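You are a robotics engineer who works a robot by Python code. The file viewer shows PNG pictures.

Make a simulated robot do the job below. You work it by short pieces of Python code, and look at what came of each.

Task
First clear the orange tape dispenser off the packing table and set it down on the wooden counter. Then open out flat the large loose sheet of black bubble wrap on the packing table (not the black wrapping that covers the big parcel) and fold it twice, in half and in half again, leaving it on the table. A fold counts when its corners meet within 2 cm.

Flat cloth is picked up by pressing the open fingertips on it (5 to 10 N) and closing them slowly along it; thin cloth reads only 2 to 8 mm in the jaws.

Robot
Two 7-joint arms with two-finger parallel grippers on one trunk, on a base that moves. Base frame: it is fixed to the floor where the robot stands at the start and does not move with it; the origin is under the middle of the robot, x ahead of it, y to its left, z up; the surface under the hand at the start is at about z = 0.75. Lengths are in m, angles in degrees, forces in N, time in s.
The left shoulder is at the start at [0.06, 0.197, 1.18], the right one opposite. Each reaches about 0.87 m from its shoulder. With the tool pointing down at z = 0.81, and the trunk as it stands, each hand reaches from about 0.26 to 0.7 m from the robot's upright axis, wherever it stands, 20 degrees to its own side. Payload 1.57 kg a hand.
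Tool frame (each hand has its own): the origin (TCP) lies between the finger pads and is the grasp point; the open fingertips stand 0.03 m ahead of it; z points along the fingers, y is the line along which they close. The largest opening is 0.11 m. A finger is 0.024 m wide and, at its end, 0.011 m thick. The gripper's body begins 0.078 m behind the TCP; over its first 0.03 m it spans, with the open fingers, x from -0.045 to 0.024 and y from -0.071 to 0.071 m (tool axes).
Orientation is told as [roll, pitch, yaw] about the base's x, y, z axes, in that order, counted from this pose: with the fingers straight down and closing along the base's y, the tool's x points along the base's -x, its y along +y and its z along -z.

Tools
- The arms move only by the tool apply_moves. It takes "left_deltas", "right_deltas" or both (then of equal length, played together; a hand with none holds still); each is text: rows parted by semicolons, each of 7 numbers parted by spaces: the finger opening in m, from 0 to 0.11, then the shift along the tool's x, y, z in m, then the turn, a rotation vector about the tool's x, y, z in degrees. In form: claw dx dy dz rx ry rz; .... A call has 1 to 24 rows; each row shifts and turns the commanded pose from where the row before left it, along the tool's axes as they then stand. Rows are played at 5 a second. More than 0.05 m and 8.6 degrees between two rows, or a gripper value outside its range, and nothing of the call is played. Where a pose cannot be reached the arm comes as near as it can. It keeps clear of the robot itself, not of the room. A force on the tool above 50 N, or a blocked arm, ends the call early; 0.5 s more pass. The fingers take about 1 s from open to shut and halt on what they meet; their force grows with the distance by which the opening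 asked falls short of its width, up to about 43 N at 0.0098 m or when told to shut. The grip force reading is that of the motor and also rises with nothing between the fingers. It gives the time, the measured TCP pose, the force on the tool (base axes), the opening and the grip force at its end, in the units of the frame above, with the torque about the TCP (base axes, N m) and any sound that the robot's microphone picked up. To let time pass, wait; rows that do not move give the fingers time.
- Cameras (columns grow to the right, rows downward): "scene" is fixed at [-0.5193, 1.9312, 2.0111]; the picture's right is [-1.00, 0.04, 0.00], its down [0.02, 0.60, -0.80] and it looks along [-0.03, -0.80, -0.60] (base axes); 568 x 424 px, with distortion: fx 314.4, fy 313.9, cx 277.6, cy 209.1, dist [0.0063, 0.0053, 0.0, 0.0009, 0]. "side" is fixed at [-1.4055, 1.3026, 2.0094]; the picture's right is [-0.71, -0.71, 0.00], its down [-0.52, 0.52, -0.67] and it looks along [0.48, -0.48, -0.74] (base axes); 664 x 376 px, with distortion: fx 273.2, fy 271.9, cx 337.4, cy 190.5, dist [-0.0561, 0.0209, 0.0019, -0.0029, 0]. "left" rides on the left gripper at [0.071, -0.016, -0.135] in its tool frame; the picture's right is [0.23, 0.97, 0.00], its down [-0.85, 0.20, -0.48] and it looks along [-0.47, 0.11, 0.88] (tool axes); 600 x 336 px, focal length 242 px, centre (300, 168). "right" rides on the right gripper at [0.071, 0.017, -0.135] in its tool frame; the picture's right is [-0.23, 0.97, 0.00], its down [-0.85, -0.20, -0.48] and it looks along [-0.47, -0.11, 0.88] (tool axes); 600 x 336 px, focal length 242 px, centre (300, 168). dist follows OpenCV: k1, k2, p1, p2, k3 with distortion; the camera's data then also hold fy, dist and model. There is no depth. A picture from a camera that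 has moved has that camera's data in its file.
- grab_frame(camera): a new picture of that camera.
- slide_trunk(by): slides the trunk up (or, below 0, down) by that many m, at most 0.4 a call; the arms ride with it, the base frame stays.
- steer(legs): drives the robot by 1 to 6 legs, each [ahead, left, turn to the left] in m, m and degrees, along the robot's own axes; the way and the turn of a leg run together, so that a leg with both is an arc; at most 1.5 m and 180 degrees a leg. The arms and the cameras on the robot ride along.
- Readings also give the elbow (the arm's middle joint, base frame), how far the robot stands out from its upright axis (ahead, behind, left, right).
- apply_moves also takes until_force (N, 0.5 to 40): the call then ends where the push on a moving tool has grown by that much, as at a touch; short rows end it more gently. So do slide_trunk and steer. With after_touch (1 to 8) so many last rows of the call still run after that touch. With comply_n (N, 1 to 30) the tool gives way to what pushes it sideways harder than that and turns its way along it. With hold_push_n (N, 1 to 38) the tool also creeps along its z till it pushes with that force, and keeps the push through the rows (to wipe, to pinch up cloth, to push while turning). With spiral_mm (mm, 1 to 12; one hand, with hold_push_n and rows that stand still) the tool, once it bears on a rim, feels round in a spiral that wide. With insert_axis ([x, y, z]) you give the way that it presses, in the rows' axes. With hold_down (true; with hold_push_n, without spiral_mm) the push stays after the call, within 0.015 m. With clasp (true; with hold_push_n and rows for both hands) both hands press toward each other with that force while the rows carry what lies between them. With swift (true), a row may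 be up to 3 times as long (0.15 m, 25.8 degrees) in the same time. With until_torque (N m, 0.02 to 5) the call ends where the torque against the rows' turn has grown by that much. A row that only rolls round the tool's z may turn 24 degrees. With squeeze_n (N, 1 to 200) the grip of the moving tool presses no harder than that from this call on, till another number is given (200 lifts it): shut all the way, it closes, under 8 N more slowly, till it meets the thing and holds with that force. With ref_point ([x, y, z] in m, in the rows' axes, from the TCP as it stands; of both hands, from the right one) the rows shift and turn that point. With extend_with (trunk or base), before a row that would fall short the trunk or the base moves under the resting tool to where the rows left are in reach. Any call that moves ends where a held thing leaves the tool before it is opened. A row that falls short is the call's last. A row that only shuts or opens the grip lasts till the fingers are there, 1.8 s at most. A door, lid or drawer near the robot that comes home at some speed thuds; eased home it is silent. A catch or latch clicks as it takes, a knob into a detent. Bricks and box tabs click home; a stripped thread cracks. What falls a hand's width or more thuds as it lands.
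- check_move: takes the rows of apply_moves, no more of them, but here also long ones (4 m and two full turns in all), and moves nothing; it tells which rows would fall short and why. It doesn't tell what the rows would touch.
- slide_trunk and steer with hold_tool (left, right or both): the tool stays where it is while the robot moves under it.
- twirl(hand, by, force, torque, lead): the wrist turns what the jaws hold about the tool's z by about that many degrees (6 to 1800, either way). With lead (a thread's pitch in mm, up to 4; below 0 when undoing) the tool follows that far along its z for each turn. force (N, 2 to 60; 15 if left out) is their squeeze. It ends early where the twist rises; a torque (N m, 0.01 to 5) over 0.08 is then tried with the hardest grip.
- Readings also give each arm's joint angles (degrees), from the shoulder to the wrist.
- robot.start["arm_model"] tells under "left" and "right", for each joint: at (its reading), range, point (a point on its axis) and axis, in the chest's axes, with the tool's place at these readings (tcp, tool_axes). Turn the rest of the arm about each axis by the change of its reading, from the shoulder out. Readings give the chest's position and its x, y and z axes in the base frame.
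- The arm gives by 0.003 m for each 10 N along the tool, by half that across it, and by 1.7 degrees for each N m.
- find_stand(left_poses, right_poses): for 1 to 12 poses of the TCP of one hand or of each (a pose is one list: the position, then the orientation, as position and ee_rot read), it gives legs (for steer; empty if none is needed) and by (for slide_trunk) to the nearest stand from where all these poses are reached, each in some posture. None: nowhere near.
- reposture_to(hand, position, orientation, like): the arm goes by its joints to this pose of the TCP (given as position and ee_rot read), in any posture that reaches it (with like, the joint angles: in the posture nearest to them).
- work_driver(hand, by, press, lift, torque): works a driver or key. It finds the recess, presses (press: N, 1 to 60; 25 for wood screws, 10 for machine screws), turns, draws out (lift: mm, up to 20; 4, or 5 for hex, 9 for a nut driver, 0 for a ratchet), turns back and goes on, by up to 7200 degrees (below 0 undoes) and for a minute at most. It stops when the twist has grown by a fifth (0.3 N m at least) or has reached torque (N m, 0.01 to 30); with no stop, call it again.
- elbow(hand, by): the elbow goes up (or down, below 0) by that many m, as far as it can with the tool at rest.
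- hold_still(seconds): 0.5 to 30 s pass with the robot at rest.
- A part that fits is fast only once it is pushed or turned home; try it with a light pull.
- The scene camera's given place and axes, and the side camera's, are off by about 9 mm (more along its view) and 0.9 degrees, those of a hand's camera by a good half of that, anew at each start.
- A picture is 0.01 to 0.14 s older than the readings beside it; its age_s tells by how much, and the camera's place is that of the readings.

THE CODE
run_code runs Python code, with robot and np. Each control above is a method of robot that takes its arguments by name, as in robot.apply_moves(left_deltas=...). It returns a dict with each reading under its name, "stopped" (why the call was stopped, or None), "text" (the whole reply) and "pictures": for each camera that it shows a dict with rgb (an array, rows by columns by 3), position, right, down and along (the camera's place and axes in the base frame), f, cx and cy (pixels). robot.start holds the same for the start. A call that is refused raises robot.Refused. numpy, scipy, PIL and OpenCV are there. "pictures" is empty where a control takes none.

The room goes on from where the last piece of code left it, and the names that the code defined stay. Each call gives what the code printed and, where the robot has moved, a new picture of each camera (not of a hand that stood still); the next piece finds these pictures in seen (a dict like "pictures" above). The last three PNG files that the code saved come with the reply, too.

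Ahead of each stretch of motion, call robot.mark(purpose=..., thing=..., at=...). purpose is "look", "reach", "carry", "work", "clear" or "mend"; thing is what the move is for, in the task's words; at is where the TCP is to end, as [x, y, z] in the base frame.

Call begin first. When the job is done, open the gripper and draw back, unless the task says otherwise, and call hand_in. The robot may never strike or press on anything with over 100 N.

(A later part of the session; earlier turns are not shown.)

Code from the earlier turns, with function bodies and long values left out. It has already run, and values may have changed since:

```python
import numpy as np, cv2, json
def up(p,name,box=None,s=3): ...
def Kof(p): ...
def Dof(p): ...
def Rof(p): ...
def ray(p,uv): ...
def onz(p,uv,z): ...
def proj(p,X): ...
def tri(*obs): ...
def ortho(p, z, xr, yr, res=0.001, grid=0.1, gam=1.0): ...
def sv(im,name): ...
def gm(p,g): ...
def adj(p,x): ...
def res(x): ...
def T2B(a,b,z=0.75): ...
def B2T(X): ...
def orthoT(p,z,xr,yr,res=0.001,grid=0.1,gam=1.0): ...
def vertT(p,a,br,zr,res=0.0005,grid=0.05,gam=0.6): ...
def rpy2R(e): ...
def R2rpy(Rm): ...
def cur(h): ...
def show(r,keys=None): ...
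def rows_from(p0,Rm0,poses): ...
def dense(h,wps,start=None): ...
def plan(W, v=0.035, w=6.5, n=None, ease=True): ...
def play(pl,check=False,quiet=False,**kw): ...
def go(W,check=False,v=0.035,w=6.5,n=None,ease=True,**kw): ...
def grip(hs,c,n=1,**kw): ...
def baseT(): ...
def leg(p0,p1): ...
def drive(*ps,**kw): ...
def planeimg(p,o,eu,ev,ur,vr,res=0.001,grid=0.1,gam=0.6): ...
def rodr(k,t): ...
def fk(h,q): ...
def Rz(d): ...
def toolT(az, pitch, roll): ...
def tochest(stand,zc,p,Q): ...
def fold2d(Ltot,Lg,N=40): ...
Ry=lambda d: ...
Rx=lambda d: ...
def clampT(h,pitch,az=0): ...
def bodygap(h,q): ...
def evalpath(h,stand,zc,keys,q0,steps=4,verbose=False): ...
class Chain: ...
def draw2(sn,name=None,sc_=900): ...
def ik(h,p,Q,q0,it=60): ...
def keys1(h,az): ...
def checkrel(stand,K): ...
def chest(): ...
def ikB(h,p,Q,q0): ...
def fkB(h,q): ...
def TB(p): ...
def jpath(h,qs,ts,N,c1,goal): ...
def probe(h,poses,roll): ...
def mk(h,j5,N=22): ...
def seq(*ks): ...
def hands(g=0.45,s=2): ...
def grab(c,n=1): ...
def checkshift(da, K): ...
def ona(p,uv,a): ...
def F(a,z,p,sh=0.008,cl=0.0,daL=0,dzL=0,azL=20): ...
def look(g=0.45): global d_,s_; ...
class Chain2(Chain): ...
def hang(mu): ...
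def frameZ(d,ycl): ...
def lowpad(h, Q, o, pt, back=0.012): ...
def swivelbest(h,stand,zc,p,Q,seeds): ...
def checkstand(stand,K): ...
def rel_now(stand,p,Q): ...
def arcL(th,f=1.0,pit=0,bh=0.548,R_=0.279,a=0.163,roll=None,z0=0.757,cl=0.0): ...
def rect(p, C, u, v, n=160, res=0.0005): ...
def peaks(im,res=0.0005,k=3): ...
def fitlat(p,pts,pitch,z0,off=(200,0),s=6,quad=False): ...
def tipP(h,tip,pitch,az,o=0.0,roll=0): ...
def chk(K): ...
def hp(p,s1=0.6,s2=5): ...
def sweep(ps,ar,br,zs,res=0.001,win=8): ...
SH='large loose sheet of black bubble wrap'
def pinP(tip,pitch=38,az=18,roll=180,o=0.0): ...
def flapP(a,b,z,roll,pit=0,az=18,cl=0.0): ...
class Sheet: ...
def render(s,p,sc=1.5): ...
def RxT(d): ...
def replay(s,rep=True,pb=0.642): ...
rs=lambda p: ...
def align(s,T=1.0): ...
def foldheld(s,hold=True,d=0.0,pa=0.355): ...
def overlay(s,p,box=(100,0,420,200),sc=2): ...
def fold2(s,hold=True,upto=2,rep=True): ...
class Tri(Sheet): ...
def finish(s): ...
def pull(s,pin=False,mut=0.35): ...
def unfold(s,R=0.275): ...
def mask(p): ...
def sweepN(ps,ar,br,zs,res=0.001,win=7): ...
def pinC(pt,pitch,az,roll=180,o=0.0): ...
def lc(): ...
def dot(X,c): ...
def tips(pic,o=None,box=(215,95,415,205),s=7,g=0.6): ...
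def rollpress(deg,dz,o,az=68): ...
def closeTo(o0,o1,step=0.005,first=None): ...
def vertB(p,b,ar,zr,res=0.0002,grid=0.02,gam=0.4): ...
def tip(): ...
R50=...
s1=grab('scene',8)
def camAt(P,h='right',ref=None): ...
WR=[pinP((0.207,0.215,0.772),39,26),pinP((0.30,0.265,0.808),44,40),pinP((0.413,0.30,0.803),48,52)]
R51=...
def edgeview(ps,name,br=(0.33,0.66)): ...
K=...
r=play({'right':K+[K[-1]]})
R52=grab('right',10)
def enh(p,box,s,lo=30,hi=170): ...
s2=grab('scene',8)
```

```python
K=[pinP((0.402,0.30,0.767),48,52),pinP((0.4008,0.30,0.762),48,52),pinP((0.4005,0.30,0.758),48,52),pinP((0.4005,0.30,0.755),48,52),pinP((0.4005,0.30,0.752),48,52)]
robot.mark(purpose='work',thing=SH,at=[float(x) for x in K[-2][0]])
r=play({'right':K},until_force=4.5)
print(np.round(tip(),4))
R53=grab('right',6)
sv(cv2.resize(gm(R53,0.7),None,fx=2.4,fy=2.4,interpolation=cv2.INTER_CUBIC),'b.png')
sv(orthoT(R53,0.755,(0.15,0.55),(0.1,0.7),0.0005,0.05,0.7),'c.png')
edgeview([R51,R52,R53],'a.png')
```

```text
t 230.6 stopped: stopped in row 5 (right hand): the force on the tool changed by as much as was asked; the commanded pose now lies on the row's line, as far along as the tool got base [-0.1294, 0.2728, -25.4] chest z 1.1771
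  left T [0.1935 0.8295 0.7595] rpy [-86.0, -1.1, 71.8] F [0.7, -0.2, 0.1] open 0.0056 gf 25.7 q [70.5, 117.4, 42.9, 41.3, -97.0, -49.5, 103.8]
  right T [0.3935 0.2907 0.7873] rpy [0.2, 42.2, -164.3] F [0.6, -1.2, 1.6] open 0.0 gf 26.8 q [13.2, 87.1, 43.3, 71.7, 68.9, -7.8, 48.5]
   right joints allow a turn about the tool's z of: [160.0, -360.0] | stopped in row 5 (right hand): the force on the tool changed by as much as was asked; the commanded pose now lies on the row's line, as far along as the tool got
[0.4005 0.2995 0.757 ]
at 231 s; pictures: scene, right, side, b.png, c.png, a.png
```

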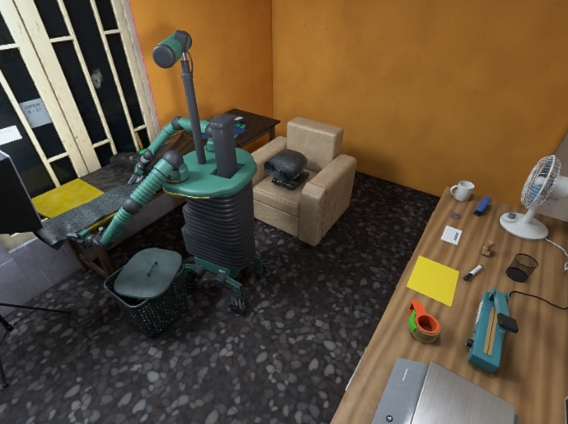

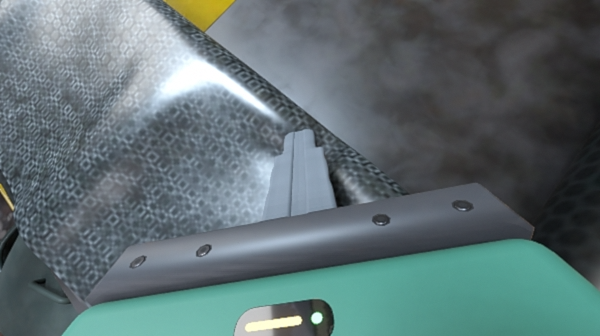

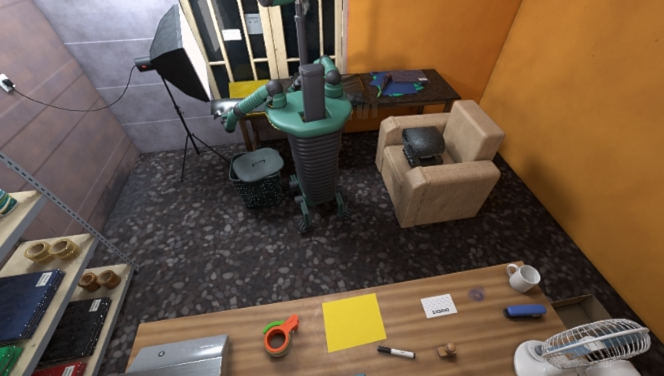

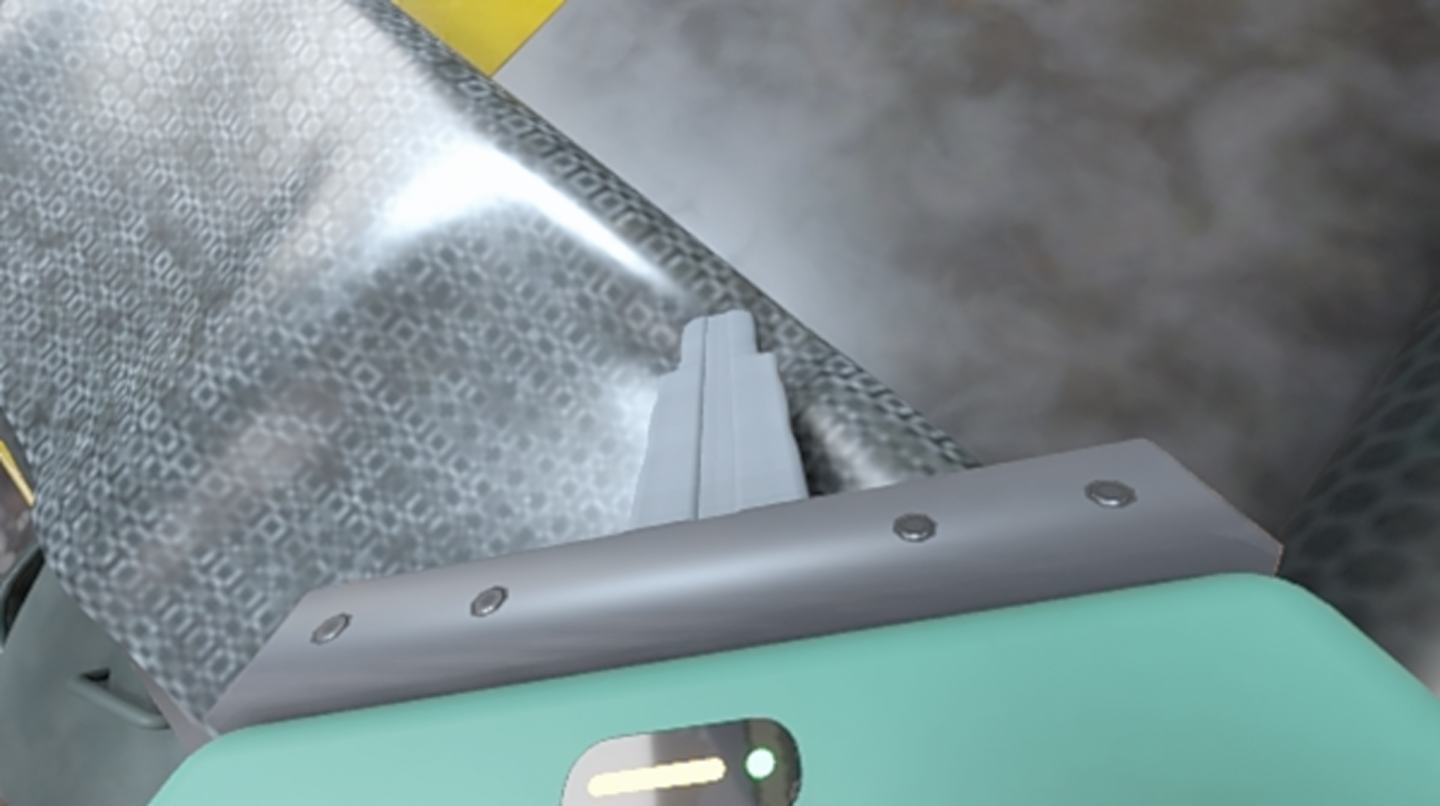

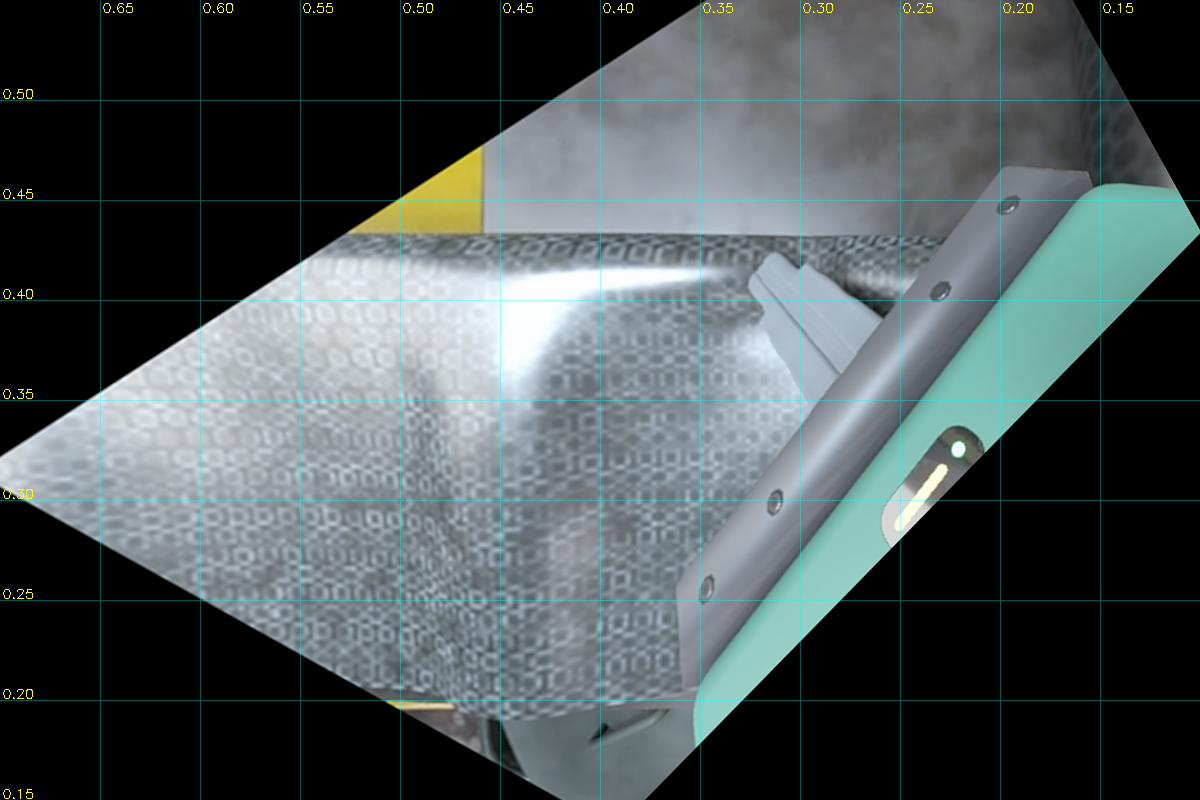

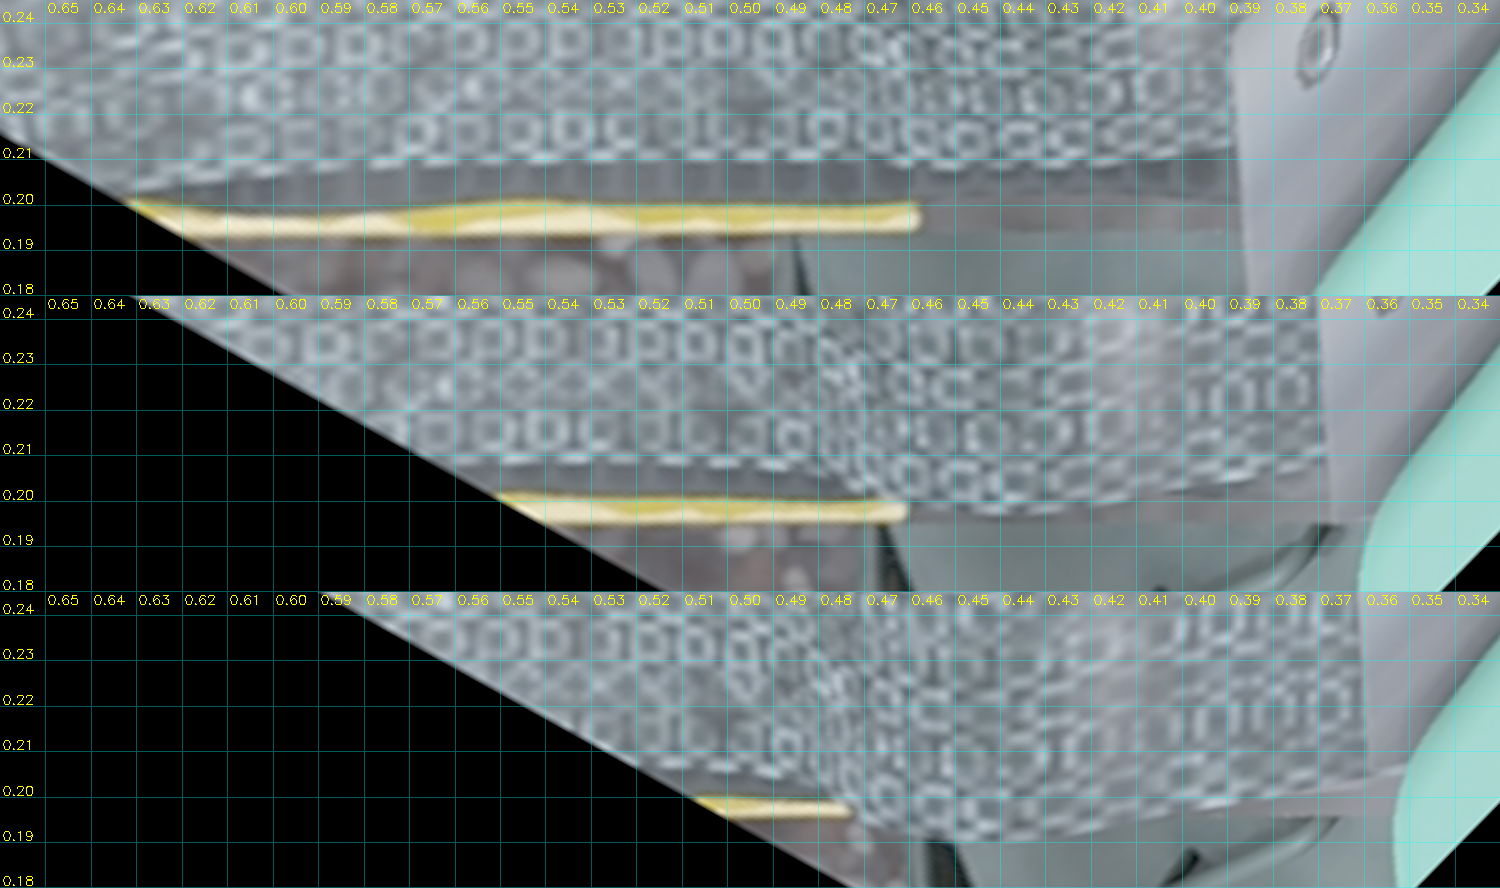

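```python
WR=[pinP((0.402,0.298,0.785),49,48),pinP((0.412,0.235,0.803),58,14)]
r=go({'right':WR},check=True)
if 'every' in r['text']:
    robot.mark(purpose='reach',thing=SH,at=[float(x) for x in WR[-1][0]])
    r=go({'right':WR},v=0.03,w=6.5)
    print(np.round(tip(),4))
    R54=grab('right',4)
    sv(cv2.resize(gm(R54,0.7),None,fx=2.4,fy=2.4,interpolation=cv2.INTER_CUBIC),'b.png')
    sv(orthoT(R54,0.755,(0.15,0.55),(0.05,0.65),0.0005,0.05,0.7),'a.png')
    s3=grab('scene',8)
    sv(np.vstack([orthoT(s1,0.757,(0.15,0.55),(0.1,1.0),0.0006,0.05,0.5),orthoT(s3,0.757,(0.15,0.55),(0.1,1.0),0.0006,0.05,0.5)]),'c.png')
```

```text
9 every row is in reach
t 233.5 stopped: None base [-0.1294, 0.2728, -25.4] chest z 1.1771
  left T [0.1938 0.8297 0.7593] rpy [-86.0, -1.1, 71.8] F [-0.2, 0.3, 0.1] open 0.0056 gf 25.9 q [70.6, 117.4, 42.9, 41.4, -97.0, -49.5, 103.7]
  right T [0.4057 0.2336 0.8332] rpy [0.2, 31.6, 157.8] F [0.3, 0.0, 0.0] open 0.0 gf 27.3 q [12.6, 79.9, 50.3, 77.5, 72.8, -40.6, 78.4]
   right joints allow a turn about the tool's z of: [120.0, -250.0]
[0.4111 0.2349 0.8014]
at 233 s; pictures: scene, right, side, b.png, a.png, c.png
```

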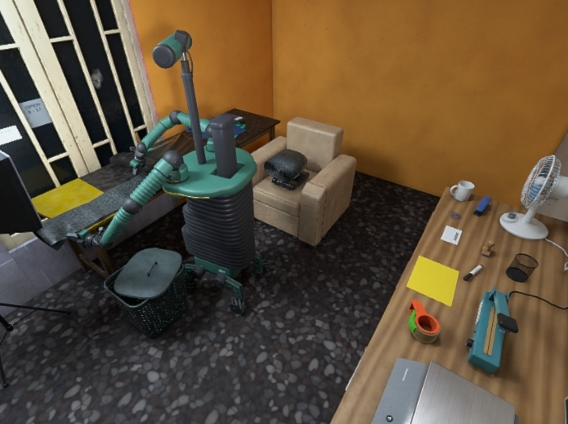

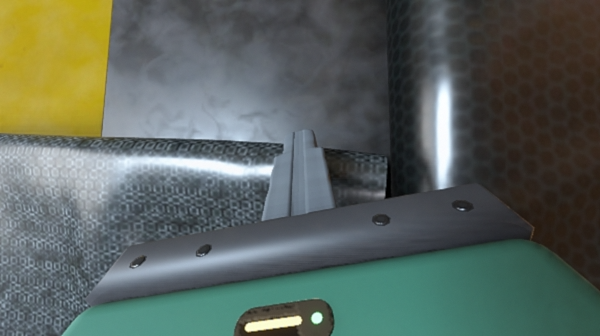

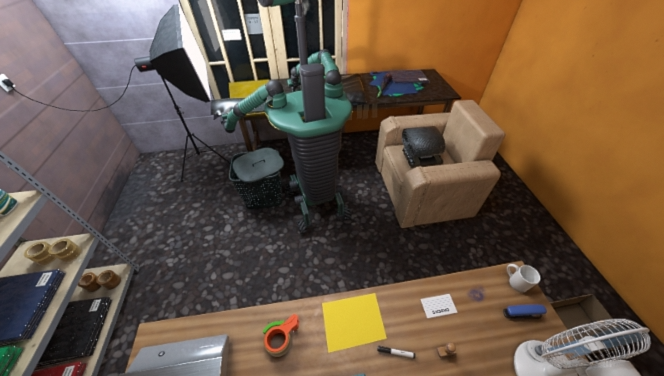

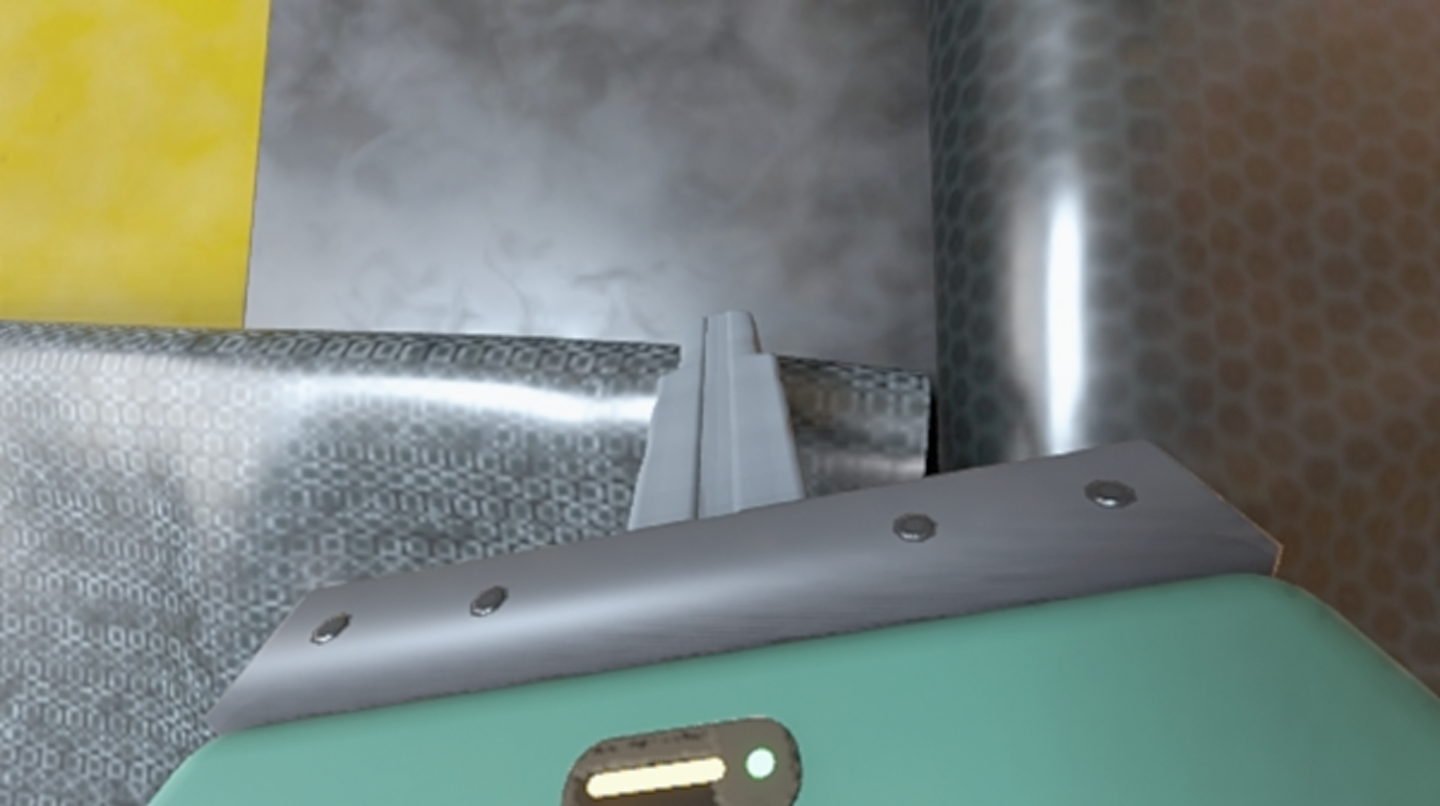

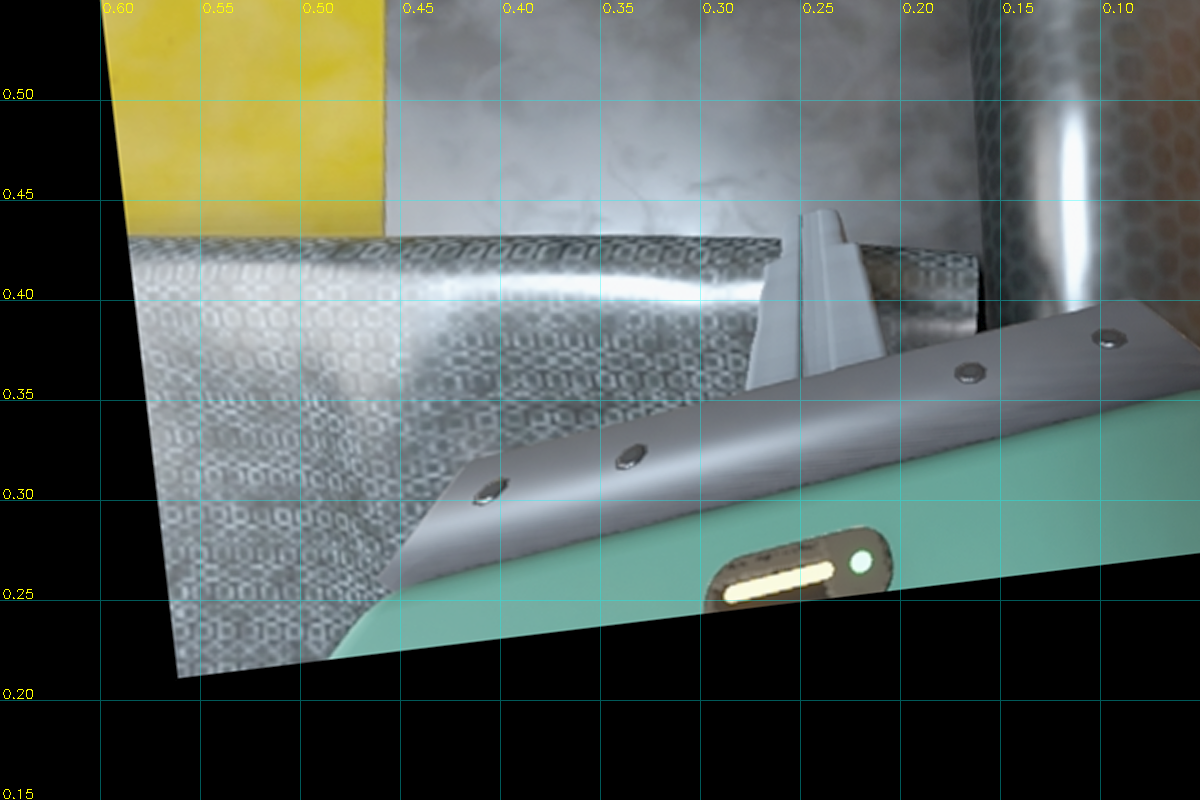

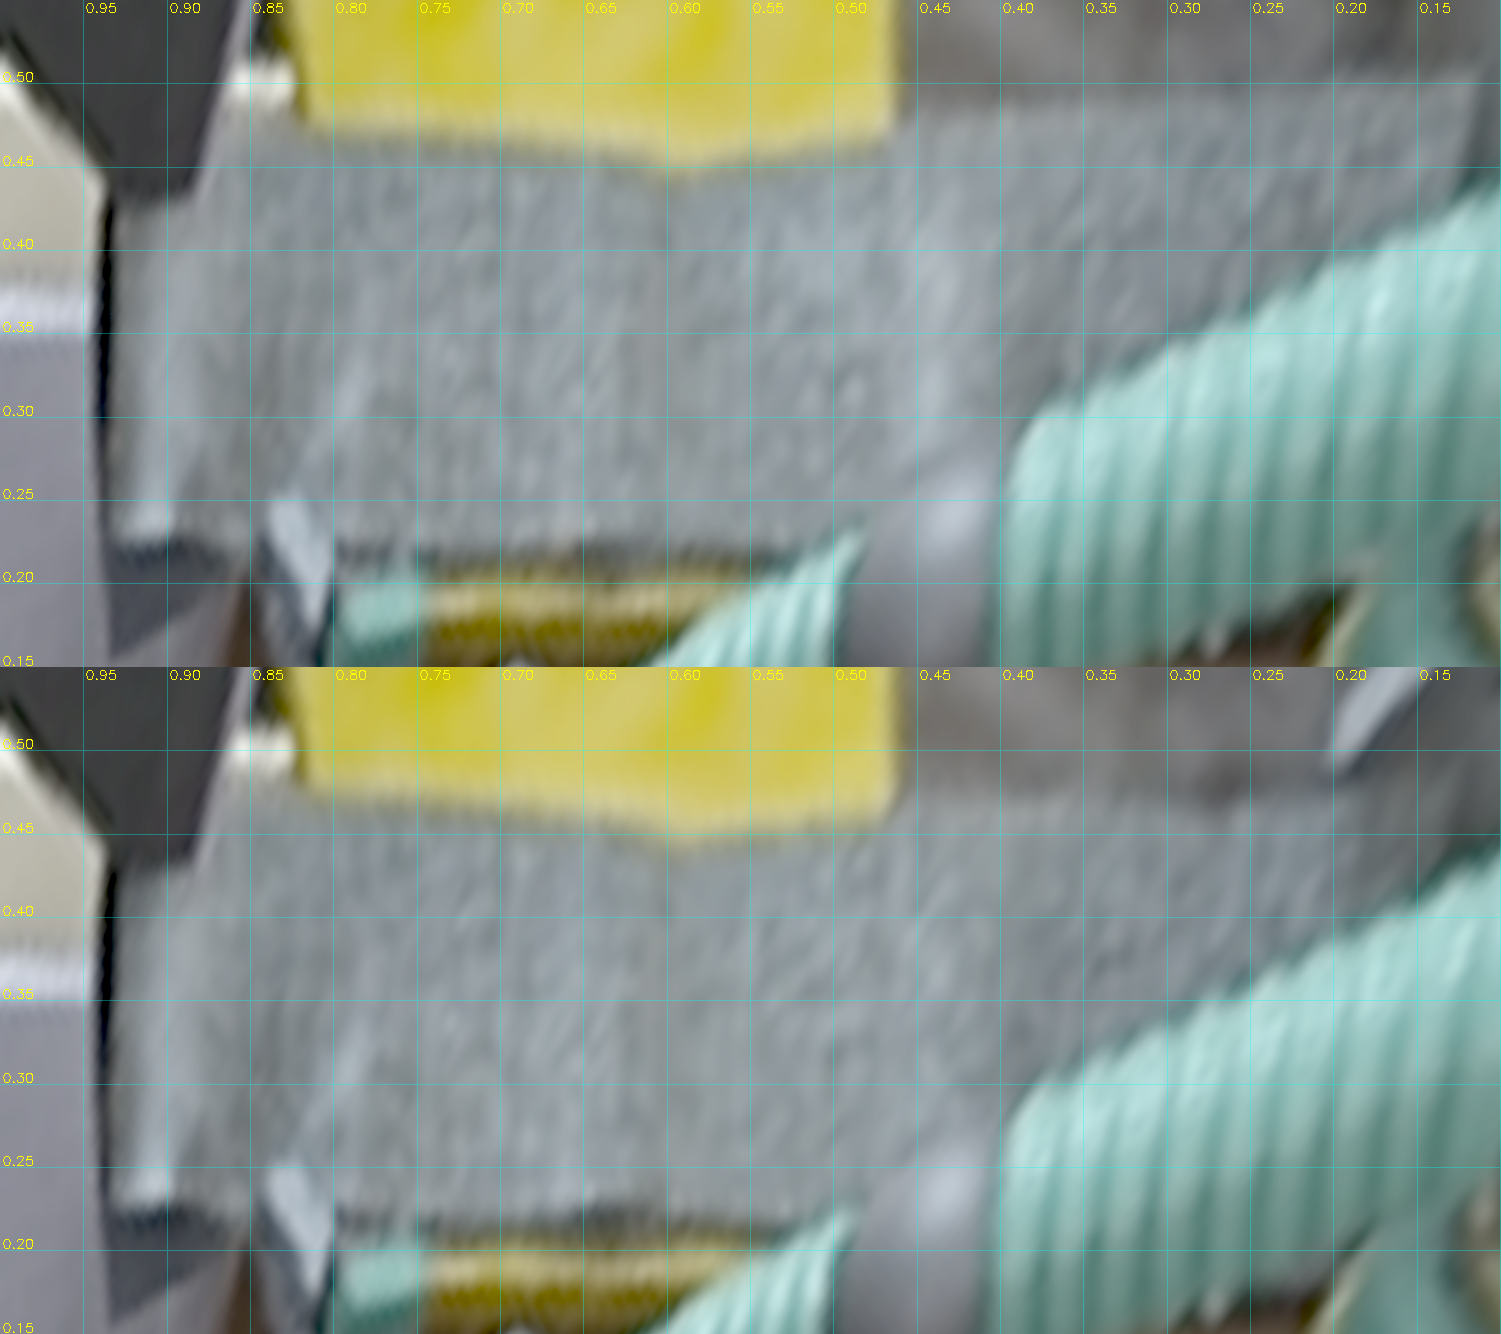

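```python
W2=[pinP((0.409,0.221,0.788),61,7),pinP((0.408,0.22,0.7575),62,5)]
robot.mark(purpose='work',thing=SH,at=[float(x) for x in W2[-1][0]])
K=[pinP((0.410,0.226,0.795),60,9),pinP((0.409,0.221,0.783),62,5),pinP((0.408,0.22,0.769),62,5),pinP((0.408,0.22,0.761),62,5),pinP((0.408,0.22,0.7575),62,5)]
r=play({'right':K})
print(np.round(tip(),4))
R55=grab('right',4)
sv(cv2.resize(gm(R55,0.7),None,fx=2.4,fy=2.4,interpolation=cv2.INTER_CUBIC),'b.png')
sv(orthoT(R55,0.755,(0.15,0.55),(0.05,0.65),0.0005,0.05,0.7),'a.png')
for b,pit,az in ((0.385,48,30),(0.385,50,25),(0.46,40,35),(0.47,38,36)):
    print(b,pit,az,chk({'right':[pinP((0.41,0.25,0.80),58,12),pinP((0.411,b,0.757),pit,az)]})[:200])
```

```text
t 234.7 stopped: None base [-0.1294, 0.2728, -25.4] chest z 1.1771
  left T [0.1938 0.8297 0.7593] rpy [-86.0, -1.1, 71.8] F [0.5, -0.2, -0.1] open 0.0056 gf 25.7 q [70.6, 117.4, 42.9, 41.4, -97.0, -49.5, 103.7]
  right T [0.4058 0.2203 0.7899] rpy [0.1, 28.1, 148.8] F [-1.2, 0.3, 0.1] open 0.0 gf 27.2 q [9.7, 85.8, 49.0, 69.8, 76.2, -43.6, 81.2]
   right joints allow a turn about the tool's z of: [110.0, -250.0]
[0.4093 0.2205 0.7578]
0.385 48 30 every row is in reach
0.385 50 25 every row is in reach
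0.46 40 35 every row is in reach
0.47 38 36 every row is in reach
at 235 s; pictures: scene, right, side, b.png, a.png
```

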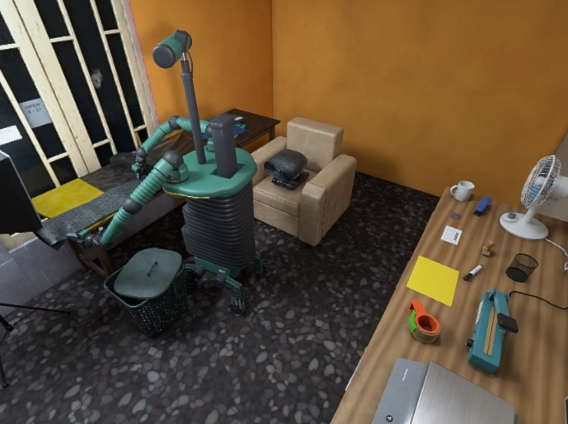

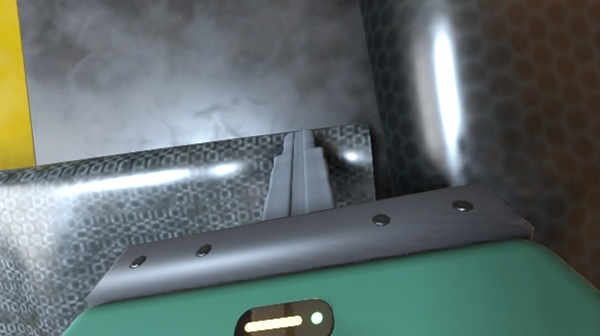

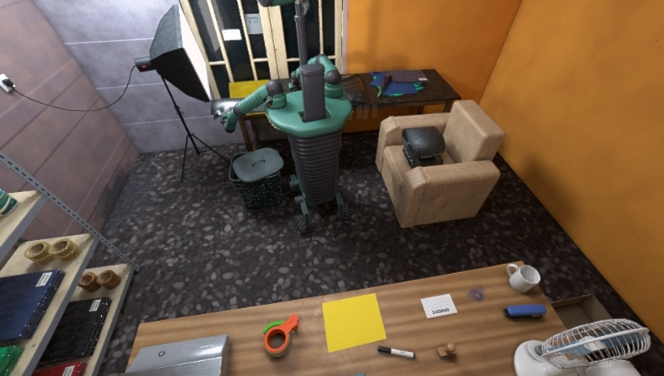

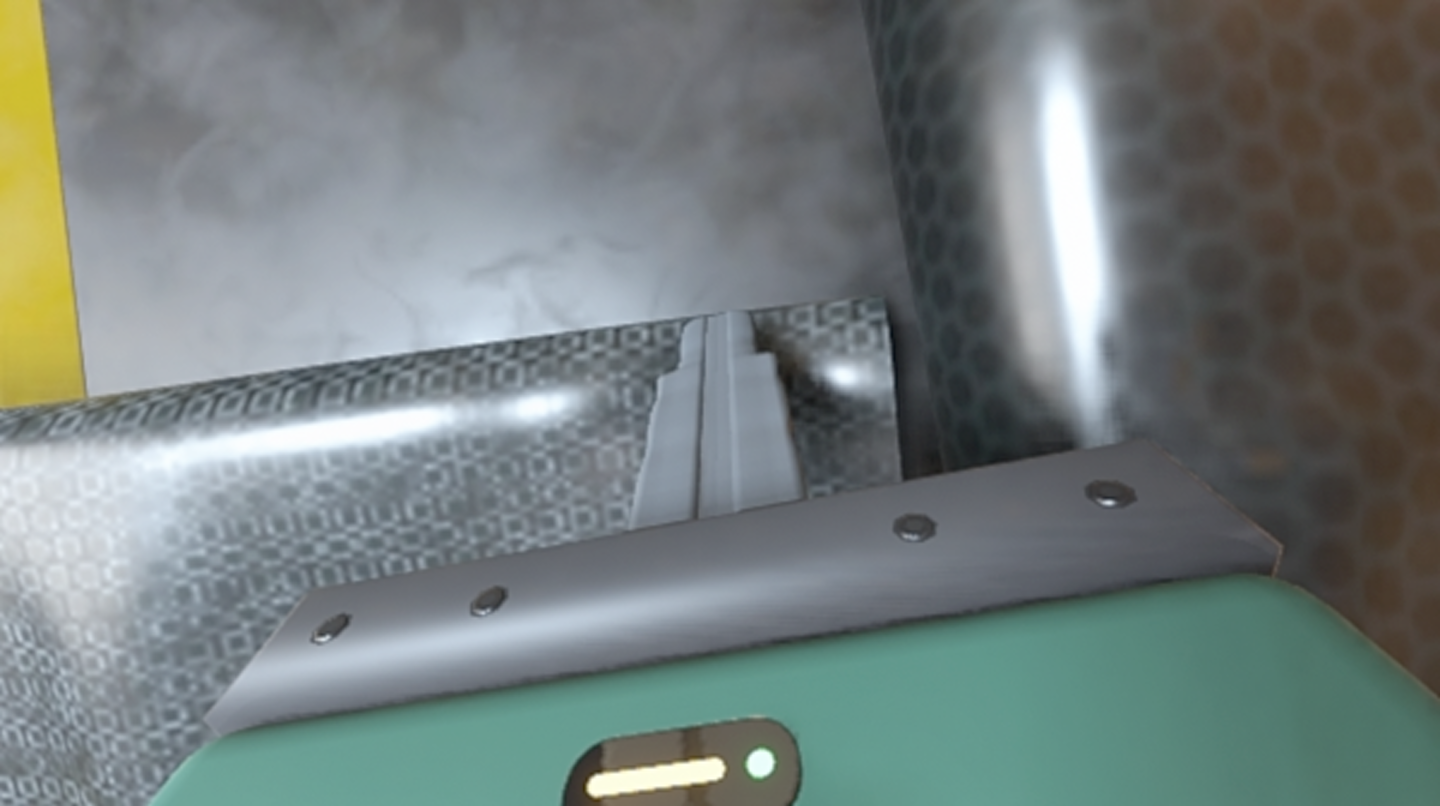

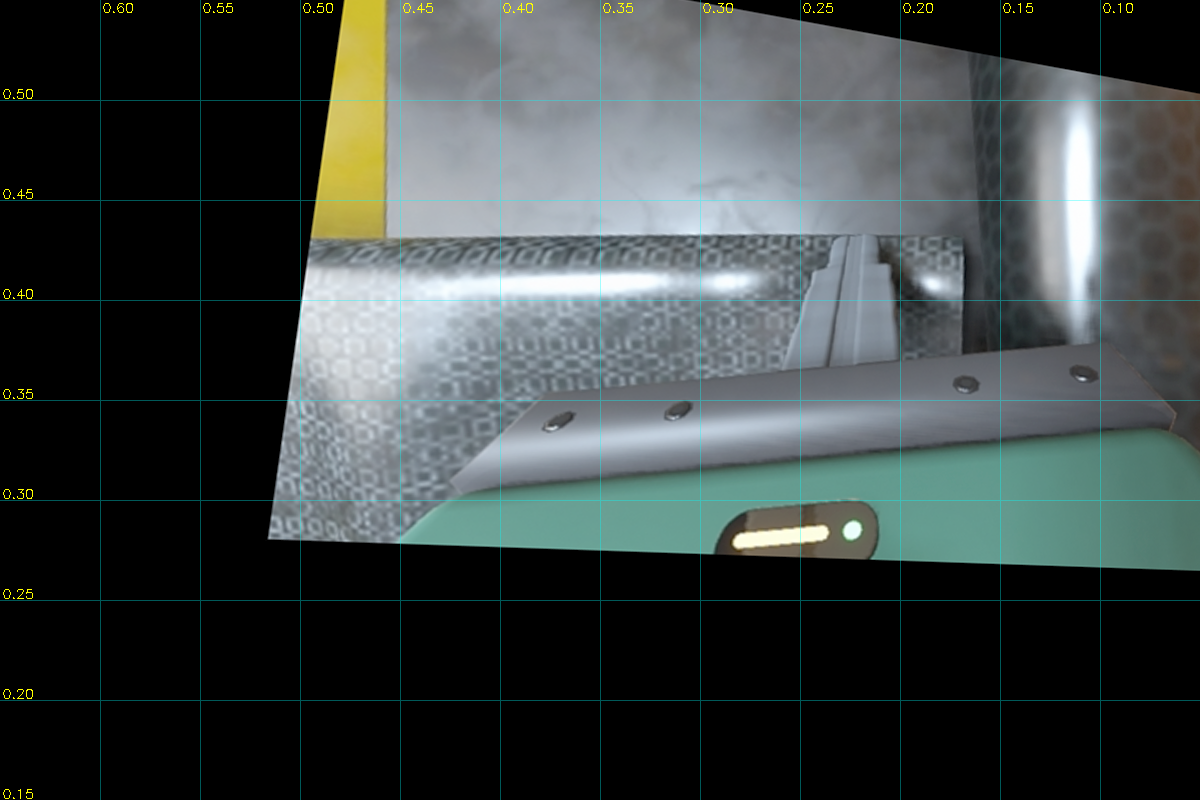

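```python
K=[pinP((0.409,0.221,0.770),62,5),pinP((0.409,0.232,0.788),61,7),pinP((0.410,0.268,0.797),58,12),pinP((0.411,0.308,0.798),55,17),pinP((0.412,0.345,0.795),52,22),pinP((0.412,0.362,0.783),51,24),pinP((0.411,0.365,0.767),51,24),pinP((0.411,0.365,0.757),51,24),pinP((0.411,0.365,0.7565),51,24)]
robot.mark(purpose='work',thing=SH,at=[float(x) for x in K[-1][0]])
K2=[pinP((0.411,0.366,0.768),51,24),pinP((0.411,0.378,0.786),49,26),pinP((0.412,0.412,0.793),45,30),pinP((0.412,0.446,0.790),41,34),pinP((0.412,0.458,0.778),40,35),pinP((0.411,0.46,0.765),40,35),pinP((0.411,0.46,0.758),40,35)]
r=play({'right':K+K2},check=True)
if 'every' in r['text']:
    r=play({'right':K+K2})
    print(np.round(tip(),4))
    R56=grab('right',4)
    sv(cv2.resize(gm(R56,0.7),None,fx=2.4,fy=2.4,interpolation=cv2.INTER_CUBIC),'b.png')
    sv(orthoT(R56,0.755,(0.15,0.55),(0.15,0.85),0.0005,0.05,0.7),'a.png')
    s4=grab('scene',8)
    sv(np.vstack([orthoT(s3,0.757,(0.15,0.55),(0.1,1.0),0.0006,0.05,0.5),orthoT(s4,0.757,(0.15,0.55),(0.1,1.0),0.0006,0.05,0.5)]),'c.png')
```

```text
16 every row is in reach
t 238.8 stopped: None base [-0.1294, 0.2728, -25.4] chest z 1.1774
  left T [0.1925 0.8293 0.7588] rpy [-86.1, -1.0, 71.8] F [0.1, 0.5, 0.6] open 0.0056 gf 25.4 q [70.7, 117.3, 42.9, 41.7, -96.9, -49.4, 103.4]
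  right T [0.4011 0.4517 0.7886] rpy [0.0, 49.9, 178.4] F [-0.9, -0.1, -0.3] open 0.0 gf 26.8 q [-16.9, 100.6, 48.6, 36.6, 56.7, -21.6, 77.6]
   right joints allow a turn about the tool's z of: [120.0, -110.0]
[0.4136 0.4604 0.7601]
at 239 s; pictures: scene, right, side, b.png, a.png, c.png
```

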